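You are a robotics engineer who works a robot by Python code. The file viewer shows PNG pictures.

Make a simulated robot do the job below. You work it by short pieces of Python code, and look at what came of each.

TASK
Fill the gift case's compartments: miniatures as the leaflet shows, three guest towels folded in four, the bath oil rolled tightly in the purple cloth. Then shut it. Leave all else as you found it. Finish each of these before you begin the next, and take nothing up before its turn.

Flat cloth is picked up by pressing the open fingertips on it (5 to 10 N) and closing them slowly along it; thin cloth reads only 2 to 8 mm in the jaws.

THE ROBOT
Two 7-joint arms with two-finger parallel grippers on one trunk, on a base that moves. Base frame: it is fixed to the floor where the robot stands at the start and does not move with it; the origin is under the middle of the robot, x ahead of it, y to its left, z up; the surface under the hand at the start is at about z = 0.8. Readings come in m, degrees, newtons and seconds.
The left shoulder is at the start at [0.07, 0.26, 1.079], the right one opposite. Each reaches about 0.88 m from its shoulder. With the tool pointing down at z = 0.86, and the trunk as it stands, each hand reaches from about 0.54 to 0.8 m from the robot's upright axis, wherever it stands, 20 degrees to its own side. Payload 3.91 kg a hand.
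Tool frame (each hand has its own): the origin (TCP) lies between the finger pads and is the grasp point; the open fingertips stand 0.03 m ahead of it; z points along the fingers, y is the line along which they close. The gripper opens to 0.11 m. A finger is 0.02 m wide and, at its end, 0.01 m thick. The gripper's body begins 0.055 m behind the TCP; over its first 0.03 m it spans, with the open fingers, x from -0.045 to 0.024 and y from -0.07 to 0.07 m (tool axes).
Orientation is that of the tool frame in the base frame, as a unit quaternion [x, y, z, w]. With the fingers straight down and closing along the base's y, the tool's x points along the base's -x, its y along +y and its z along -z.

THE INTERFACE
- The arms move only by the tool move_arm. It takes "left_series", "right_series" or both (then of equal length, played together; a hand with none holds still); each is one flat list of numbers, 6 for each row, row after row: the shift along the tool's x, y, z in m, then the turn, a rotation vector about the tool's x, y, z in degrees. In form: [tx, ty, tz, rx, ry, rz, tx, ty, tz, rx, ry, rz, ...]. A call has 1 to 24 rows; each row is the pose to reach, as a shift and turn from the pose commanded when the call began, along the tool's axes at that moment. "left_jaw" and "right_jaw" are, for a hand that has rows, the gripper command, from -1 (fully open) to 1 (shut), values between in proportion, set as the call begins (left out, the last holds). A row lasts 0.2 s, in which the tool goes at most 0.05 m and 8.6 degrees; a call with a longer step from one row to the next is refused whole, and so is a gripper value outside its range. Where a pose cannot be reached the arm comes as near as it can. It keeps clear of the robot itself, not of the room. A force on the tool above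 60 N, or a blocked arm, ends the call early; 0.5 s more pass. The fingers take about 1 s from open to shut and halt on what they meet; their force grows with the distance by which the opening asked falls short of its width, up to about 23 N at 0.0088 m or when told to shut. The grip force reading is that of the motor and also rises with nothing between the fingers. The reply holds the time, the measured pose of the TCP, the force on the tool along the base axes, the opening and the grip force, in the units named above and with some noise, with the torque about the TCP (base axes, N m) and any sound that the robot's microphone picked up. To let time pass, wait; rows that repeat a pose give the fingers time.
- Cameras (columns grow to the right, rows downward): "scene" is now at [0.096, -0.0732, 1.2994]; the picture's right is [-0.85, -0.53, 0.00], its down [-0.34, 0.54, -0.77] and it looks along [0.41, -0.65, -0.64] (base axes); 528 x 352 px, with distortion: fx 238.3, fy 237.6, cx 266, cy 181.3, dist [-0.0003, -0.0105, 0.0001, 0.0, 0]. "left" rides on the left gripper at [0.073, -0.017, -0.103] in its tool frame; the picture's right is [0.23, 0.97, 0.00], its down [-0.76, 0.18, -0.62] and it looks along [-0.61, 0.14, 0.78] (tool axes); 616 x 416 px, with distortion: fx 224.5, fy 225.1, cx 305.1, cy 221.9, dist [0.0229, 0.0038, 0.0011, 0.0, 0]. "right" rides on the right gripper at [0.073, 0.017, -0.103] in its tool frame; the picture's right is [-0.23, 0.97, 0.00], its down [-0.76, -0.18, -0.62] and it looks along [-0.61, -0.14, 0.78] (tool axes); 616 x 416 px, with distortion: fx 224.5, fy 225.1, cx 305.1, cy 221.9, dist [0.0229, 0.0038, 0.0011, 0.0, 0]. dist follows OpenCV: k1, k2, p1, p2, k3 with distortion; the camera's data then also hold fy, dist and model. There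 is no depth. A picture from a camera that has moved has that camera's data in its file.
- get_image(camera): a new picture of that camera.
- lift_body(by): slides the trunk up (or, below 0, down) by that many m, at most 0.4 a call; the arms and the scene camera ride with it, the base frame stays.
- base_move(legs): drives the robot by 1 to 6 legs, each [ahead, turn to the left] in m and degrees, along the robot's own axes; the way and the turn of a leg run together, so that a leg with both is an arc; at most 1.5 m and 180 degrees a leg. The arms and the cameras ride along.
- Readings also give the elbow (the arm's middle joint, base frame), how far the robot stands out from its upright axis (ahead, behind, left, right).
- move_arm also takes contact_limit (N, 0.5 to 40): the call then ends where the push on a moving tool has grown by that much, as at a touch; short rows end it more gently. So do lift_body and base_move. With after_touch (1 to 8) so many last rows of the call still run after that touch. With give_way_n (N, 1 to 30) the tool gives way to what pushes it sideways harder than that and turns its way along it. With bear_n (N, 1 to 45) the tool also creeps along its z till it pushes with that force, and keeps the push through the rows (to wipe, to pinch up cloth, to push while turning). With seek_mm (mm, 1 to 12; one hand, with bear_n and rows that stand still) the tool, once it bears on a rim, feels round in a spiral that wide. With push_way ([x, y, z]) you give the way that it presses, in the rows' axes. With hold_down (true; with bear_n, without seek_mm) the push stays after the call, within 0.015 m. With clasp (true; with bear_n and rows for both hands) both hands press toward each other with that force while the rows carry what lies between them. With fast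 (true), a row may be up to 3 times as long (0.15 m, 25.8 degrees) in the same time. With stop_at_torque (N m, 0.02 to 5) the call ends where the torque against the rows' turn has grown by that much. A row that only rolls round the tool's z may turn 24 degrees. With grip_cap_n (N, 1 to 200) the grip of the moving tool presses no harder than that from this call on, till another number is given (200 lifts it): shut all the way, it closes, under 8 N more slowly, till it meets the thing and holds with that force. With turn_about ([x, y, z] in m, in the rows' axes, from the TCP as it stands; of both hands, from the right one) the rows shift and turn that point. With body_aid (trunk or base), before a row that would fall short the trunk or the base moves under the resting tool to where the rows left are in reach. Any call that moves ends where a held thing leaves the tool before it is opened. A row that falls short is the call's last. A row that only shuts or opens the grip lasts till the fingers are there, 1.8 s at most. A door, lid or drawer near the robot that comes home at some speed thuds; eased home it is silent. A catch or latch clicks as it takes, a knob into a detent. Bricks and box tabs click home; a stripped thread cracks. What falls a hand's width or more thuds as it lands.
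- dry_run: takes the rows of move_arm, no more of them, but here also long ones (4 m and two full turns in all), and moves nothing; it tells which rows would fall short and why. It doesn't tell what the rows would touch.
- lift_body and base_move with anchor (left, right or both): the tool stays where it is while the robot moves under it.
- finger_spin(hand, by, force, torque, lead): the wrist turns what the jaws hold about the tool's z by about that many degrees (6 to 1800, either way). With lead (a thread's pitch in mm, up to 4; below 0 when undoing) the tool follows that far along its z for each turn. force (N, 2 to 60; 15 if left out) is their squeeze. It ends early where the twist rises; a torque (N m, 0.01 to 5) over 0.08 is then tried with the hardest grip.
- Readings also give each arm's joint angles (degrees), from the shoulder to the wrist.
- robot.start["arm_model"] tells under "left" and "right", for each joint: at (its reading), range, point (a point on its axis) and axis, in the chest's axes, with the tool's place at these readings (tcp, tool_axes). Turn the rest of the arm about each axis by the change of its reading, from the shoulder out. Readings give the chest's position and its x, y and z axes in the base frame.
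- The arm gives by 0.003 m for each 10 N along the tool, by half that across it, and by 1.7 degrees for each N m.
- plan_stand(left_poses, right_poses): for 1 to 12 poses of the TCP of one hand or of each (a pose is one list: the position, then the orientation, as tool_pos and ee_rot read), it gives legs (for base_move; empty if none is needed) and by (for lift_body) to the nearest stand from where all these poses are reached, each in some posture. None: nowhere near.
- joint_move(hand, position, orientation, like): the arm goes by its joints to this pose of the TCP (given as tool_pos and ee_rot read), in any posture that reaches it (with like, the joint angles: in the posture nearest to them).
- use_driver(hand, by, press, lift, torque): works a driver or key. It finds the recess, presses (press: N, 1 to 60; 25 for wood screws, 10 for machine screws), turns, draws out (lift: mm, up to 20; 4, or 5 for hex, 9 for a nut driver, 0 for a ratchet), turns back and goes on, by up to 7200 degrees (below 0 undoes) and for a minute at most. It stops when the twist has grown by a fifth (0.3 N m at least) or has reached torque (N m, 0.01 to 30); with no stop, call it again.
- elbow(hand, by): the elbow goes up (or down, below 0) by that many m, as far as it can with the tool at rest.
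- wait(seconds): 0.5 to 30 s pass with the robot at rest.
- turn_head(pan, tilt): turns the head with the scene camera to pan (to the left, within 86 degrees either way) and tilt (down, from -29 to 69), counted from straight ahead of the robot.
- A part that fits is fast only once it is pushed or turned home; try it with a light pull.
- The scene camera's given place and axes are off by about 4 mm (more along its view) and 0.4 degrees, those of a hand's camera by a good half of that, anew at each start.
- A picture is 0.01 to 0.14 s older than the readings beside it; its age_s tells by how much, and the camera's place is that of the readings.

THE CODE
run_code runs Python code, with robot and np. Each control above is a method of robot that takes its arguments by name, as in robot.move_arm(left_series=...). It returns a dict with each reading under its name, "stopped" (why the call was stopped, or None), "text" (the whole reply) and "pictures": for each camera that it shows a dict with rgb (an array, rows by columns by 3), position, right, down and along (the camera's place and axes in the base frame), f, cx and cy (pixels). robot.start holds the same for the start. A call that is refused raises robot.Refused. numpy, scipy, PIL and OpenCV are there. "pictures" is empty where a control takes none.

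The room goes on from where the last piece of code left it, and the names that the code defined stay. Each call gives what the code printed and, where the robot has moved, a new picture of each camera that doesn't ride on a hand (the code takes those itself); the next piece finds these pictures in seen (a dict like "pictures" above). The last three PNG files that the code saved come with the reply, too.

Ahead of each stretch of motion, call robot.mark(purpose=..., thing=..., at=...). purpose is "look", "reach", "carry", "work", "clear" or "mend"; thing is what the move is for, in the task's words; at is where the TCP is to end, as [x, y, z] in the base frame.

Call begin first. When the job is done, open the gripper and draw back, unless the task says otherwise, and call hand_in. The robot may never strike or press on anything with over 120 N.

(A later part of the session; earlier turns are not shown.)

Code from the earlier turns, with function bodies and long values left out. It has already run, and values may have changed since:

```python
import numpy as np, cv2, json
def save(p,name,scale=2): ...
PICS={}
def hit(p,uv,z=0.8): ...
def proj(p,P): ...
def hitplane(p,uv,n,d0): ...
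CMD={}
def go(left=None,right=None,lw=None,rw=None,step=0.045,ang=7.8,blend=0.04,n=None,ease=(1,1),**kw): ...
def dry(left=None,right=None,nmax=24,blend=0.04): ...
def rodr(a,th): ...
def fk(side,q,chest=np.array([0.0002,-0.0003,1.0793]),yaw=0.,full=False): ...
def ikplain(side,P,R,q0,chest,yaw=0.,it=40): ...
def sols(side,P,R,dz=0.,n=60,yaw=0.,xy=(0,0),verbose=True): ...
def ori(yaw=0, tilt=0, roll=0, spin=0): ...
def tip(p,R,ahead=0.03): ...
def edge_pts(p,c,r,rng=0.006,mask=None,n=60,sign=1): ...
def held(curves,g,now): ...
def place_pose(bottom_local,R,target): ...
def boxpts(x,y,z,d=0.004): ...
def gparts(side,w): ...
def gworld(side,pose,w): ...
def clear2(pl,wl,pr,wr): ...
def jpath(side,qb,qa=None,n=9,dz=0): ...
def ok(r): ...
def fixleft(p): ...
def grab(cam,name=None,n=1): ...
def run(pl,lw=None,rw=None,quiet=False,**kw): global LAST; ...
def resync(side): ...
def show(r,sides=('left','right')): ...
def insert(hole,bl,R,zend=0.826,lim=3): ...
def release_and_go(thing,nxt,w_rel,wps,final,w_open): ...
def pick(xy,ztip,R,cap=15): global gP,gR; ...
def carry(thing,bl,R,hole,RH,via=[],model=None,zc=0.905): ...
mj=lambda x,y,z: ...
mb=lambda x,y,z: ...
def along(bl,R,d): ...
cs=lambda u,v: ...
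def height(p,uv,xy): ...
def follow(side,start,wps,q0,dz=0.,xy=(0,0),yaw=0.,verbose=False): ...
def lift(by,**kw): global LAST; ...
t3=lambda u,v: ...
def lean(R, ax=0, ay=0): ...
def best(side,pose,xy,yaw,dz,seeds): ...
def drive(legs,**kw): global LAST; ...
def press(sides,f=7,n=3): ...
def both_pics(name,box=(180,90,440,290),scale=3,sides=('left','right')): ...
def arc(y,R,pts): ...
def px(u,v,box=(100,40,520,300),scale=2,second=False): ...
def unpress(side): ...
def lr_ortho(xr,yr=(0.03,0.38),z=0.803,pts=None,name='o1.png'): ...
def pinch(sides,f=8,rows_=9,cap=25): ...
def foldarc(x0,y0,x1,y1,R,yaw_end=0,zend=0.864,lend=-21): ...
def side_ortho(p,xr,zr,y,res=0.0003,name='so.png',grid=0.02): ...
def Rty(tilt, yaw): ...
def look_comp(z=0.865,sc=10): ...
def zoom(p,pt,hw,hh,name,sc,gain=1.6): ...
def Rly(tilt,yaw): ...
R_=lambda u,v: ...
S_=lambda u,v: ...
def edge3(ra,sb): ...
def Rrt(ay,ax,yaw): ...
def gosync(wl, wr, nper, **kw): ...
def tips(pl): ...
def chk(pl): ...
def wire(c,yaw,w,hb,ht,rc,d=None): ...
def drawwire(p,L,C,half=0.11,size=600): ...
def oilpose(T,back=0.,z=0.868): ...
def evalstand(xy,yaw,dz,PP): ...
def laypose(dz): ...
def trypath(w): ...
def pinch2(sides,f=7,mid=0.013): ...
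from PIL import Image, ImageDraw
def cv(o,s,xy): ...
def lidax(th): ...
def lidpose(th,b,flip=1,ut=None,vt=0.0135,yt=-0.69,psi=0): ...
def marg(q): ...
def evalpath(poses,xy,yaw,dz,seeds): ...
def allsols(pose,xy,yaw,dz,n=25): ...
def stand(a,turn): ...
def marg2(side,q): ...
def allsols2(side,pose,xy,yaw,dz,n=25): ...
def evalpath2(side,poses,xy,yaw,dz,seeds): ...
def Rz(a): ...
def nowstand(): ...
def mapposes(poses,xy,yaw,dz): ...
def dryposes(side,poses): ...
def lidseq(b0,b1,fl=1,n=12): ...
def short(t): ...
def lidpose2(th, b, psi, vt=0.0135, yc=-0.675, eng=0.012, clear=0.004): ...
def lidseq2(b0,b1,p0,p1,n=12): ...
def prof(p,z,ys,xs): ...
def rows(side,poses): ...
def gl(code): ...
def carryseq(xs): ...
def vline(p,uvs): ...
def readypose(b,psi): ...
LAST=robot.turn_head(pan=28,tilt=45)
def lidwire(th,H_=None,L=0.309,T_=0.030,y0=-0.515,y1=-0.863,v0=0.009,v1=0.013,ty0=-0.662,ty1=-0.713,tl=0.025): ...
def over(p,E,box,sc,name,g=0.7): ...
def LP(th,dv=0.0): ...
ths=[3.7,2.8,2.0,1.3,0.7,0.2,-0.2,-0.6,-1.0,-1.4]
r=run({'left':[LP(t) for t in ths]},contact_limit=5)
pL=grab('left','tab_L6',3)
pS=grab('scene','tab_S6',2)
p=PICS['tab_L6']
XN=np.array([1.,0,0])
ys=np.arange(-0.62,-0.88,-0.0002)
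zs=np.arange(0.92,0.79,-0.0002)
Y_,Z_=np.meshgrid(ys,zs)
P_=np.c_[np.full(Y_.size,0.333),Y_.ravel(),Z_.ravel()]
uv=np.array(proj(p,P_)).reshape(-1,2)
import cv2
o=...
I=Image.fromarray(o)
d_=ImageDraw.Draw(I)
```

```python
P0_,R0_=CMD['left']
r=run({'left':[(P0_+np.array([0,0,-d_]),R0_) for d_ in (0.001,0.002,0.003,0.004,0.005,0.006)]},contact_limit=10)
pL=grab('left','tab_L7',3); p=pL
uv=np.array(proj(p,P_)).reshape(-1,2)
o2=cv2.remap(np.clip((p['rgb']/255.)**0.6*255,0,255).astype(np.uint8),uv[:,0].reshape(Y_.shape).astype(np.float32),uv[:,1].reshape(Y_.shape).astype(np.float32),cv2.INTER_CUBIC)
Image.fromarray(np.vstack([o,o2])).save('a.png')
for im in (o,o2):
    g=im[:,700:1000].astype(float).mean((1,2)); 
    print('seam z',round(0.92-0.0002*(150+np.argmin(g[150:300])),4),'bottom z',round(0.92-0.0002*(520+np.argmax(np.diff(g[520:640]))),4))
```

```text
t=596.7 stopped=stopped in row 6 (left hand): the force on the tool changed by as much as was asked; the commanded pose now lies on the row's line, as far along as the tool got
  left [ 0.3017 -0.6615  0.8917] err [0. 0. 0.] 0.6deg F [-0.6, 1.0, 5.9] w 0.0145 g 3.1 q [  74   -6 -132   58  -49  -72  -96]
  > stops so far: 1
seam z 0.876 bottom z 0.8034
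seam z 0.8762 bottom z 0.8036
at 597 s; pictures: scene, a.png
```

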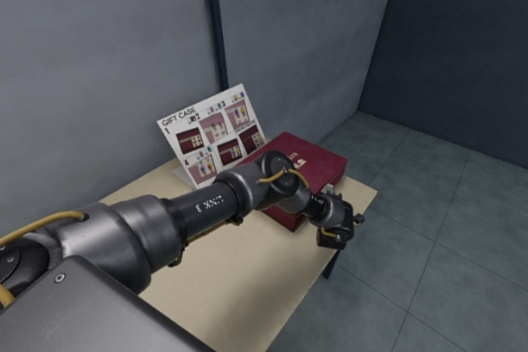

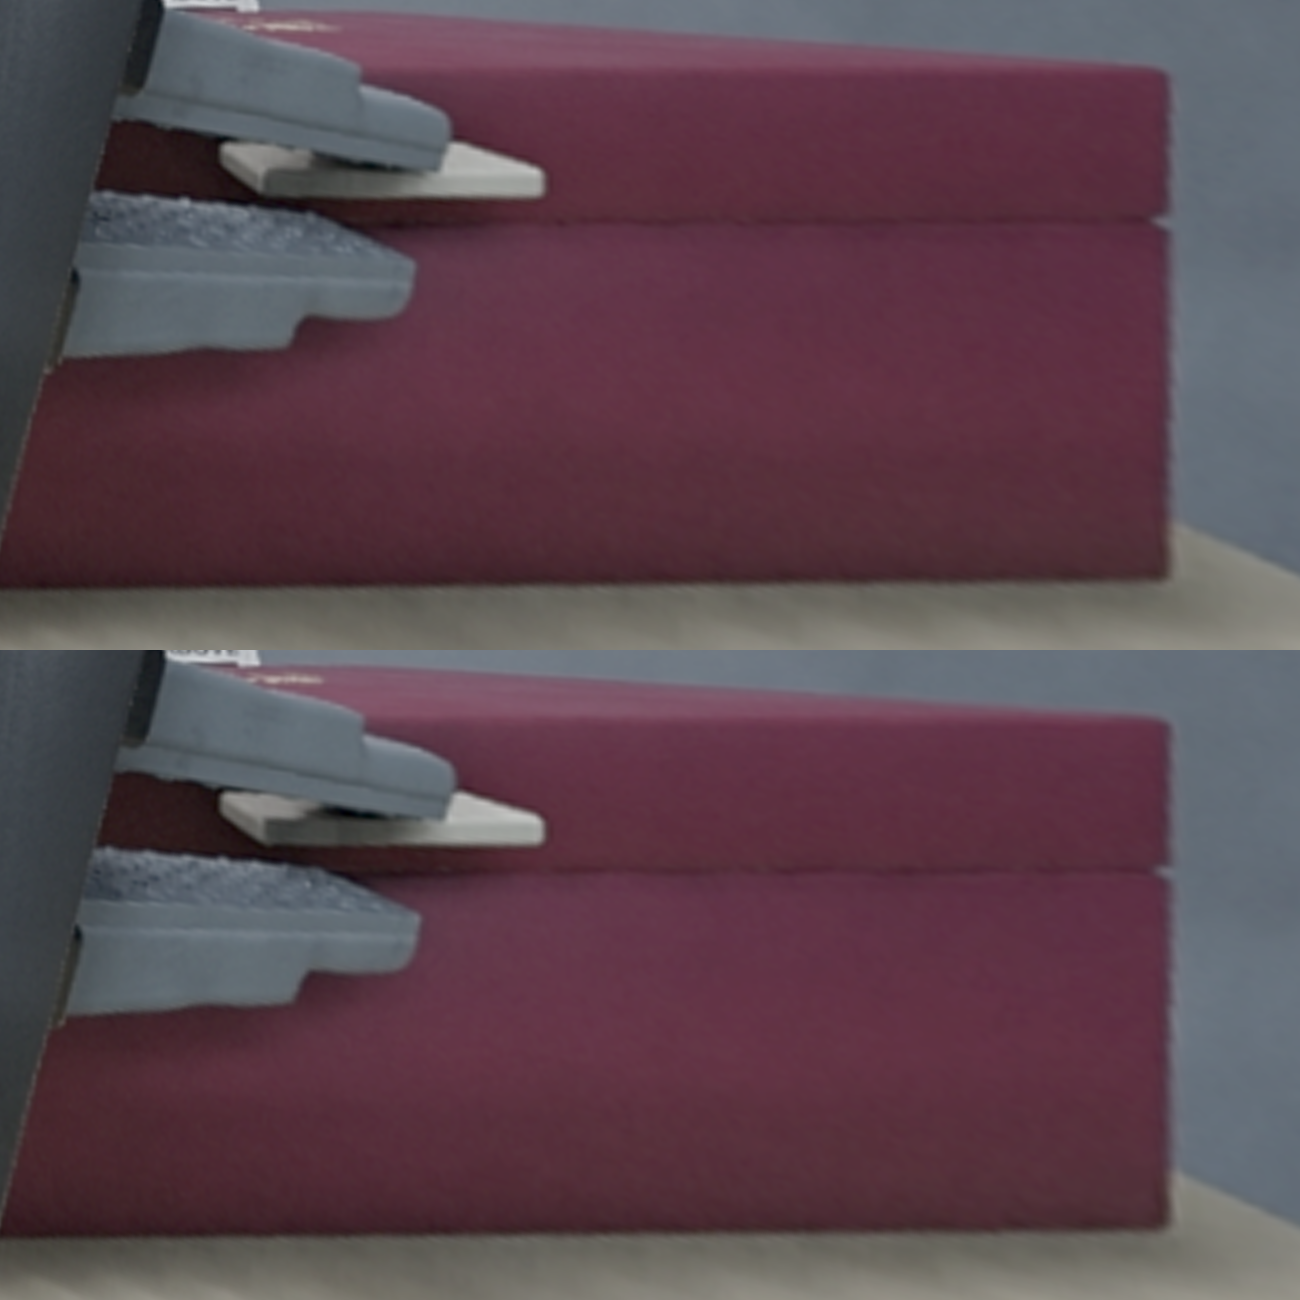

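```python
P0_,R0_=CMD['left']
w1=(P0_+np.array([0,0,0.002])-0.065*R0_[:,2],R0_)
w2=(np.array([0.32,-0.535,1.0]),LP(25)[1]); w3=(np.array([0.56,-0.41,1.10]),LP(62)[1])
t=dry(left=[w1,w2,w3],blend=0.04)
assert 'every row' in t['text']
robot.mark(purpose='clear',thing="gift case's lid",at=[float(v) for v in w3[0]])
r=go(left=[w1,w2,w3],lw=0.085,step=0.035,blend=0.04)
print(r['text'][-300:])
pS=grab('scene','end_S',3); pL=grab('left','end_L',2)
over(pS,lidwire(0,H_=np.array([0.646,0,0.873]),L=0.311),(140,70,390,250),5,'a.png',0.8); save(pL,'b.png',2)
```

```text
rows 13 | every row is in reach
t=601.3 stopped=None
  left [ 0.5606 -0.4089  1.0995] err [ 0.6  1.1 -0.5] 0.3deg F [0.1, 0.8, 1.3] w 0.0845 g 0.0 q [ 102   83 -119  135  -16  -50 -105]
  > stops so far: 1
trunk travel left (down, up): [-0.794, 0.146]
robot x, y, heading: [0.0459, -0.0032, -77.4]
stands out: [0.55, 0.28, 0.7, 0.71]
chest position: [0.0436, -0.001, 1.2834]
chest axes: [[0.2182, -0.9759, 0.0], [0.9759, 0.2182, -0.0002], [0.0002, 0.0001, 1.0]]
head pan, tilt: [28.0, 45.0]
stops so far: 1
at 601 s; pictures: scene, a.png, b.png
```

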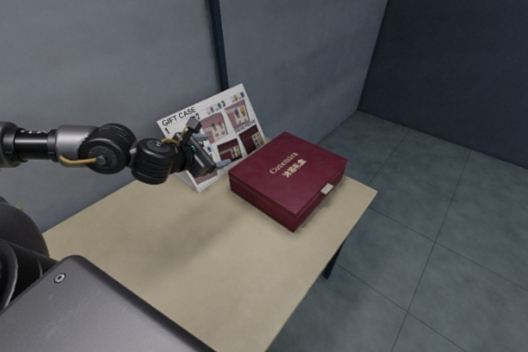

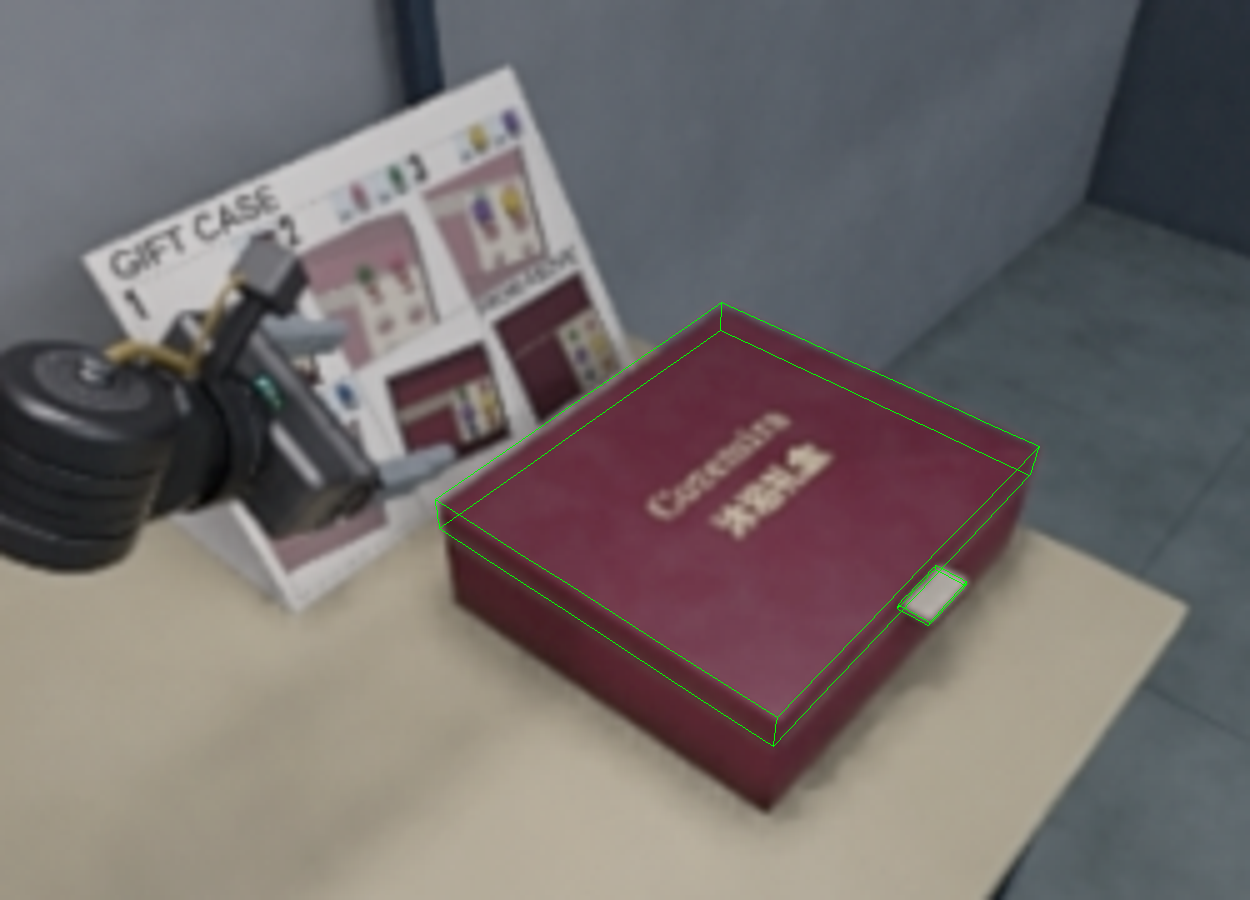

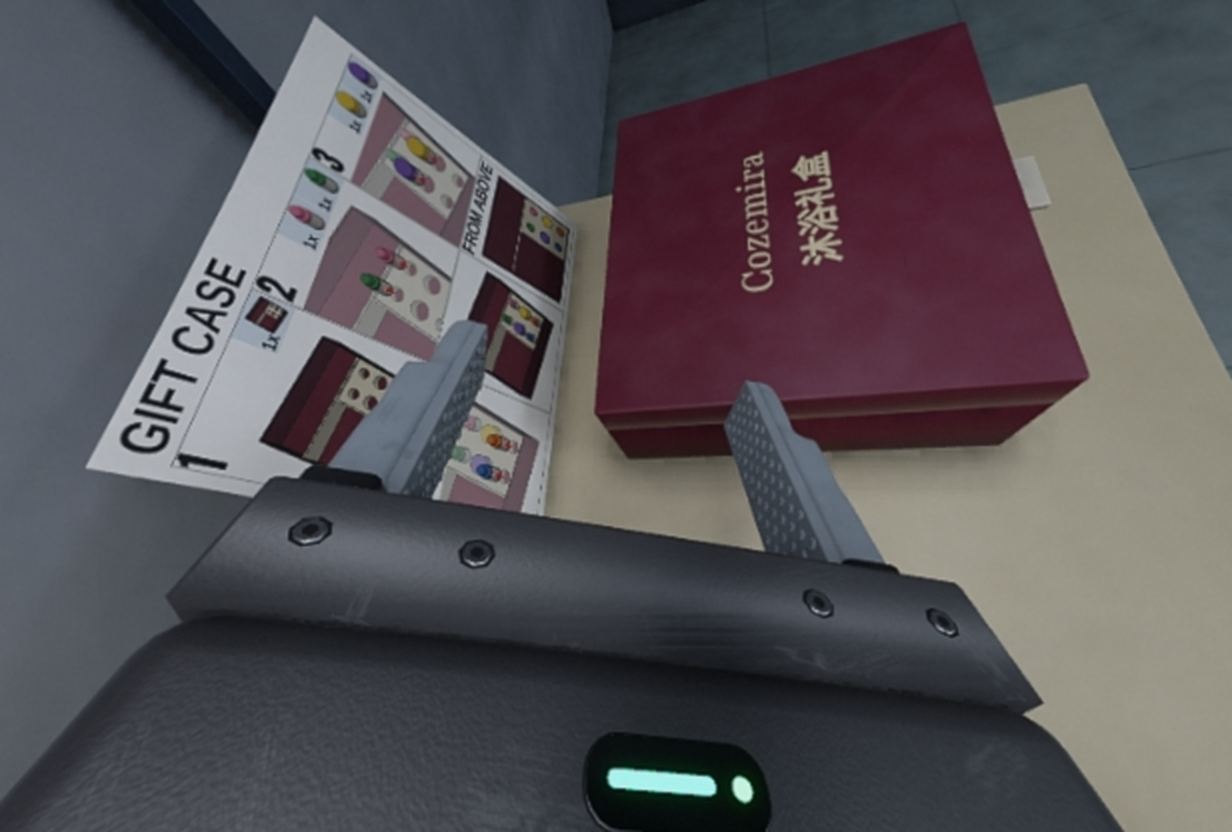

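```python
side_ortho(PICS['end_L'],(0.31,0.67),(0.79,0.92),-0.514,res=0.0003,name='a.png',grid=0.05)
print(LAST['left_gripper_width'],LAST['right_gripper_width'])
```

```text
0.0845 0.0696
at 601 s; pictures: a.png
```

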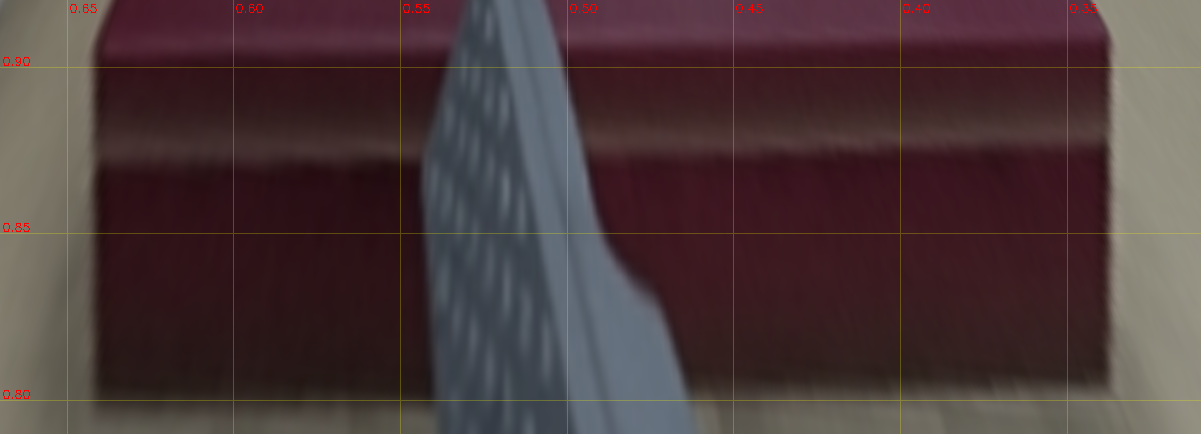

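Request:
hand_in()

```text
Handed in.
```

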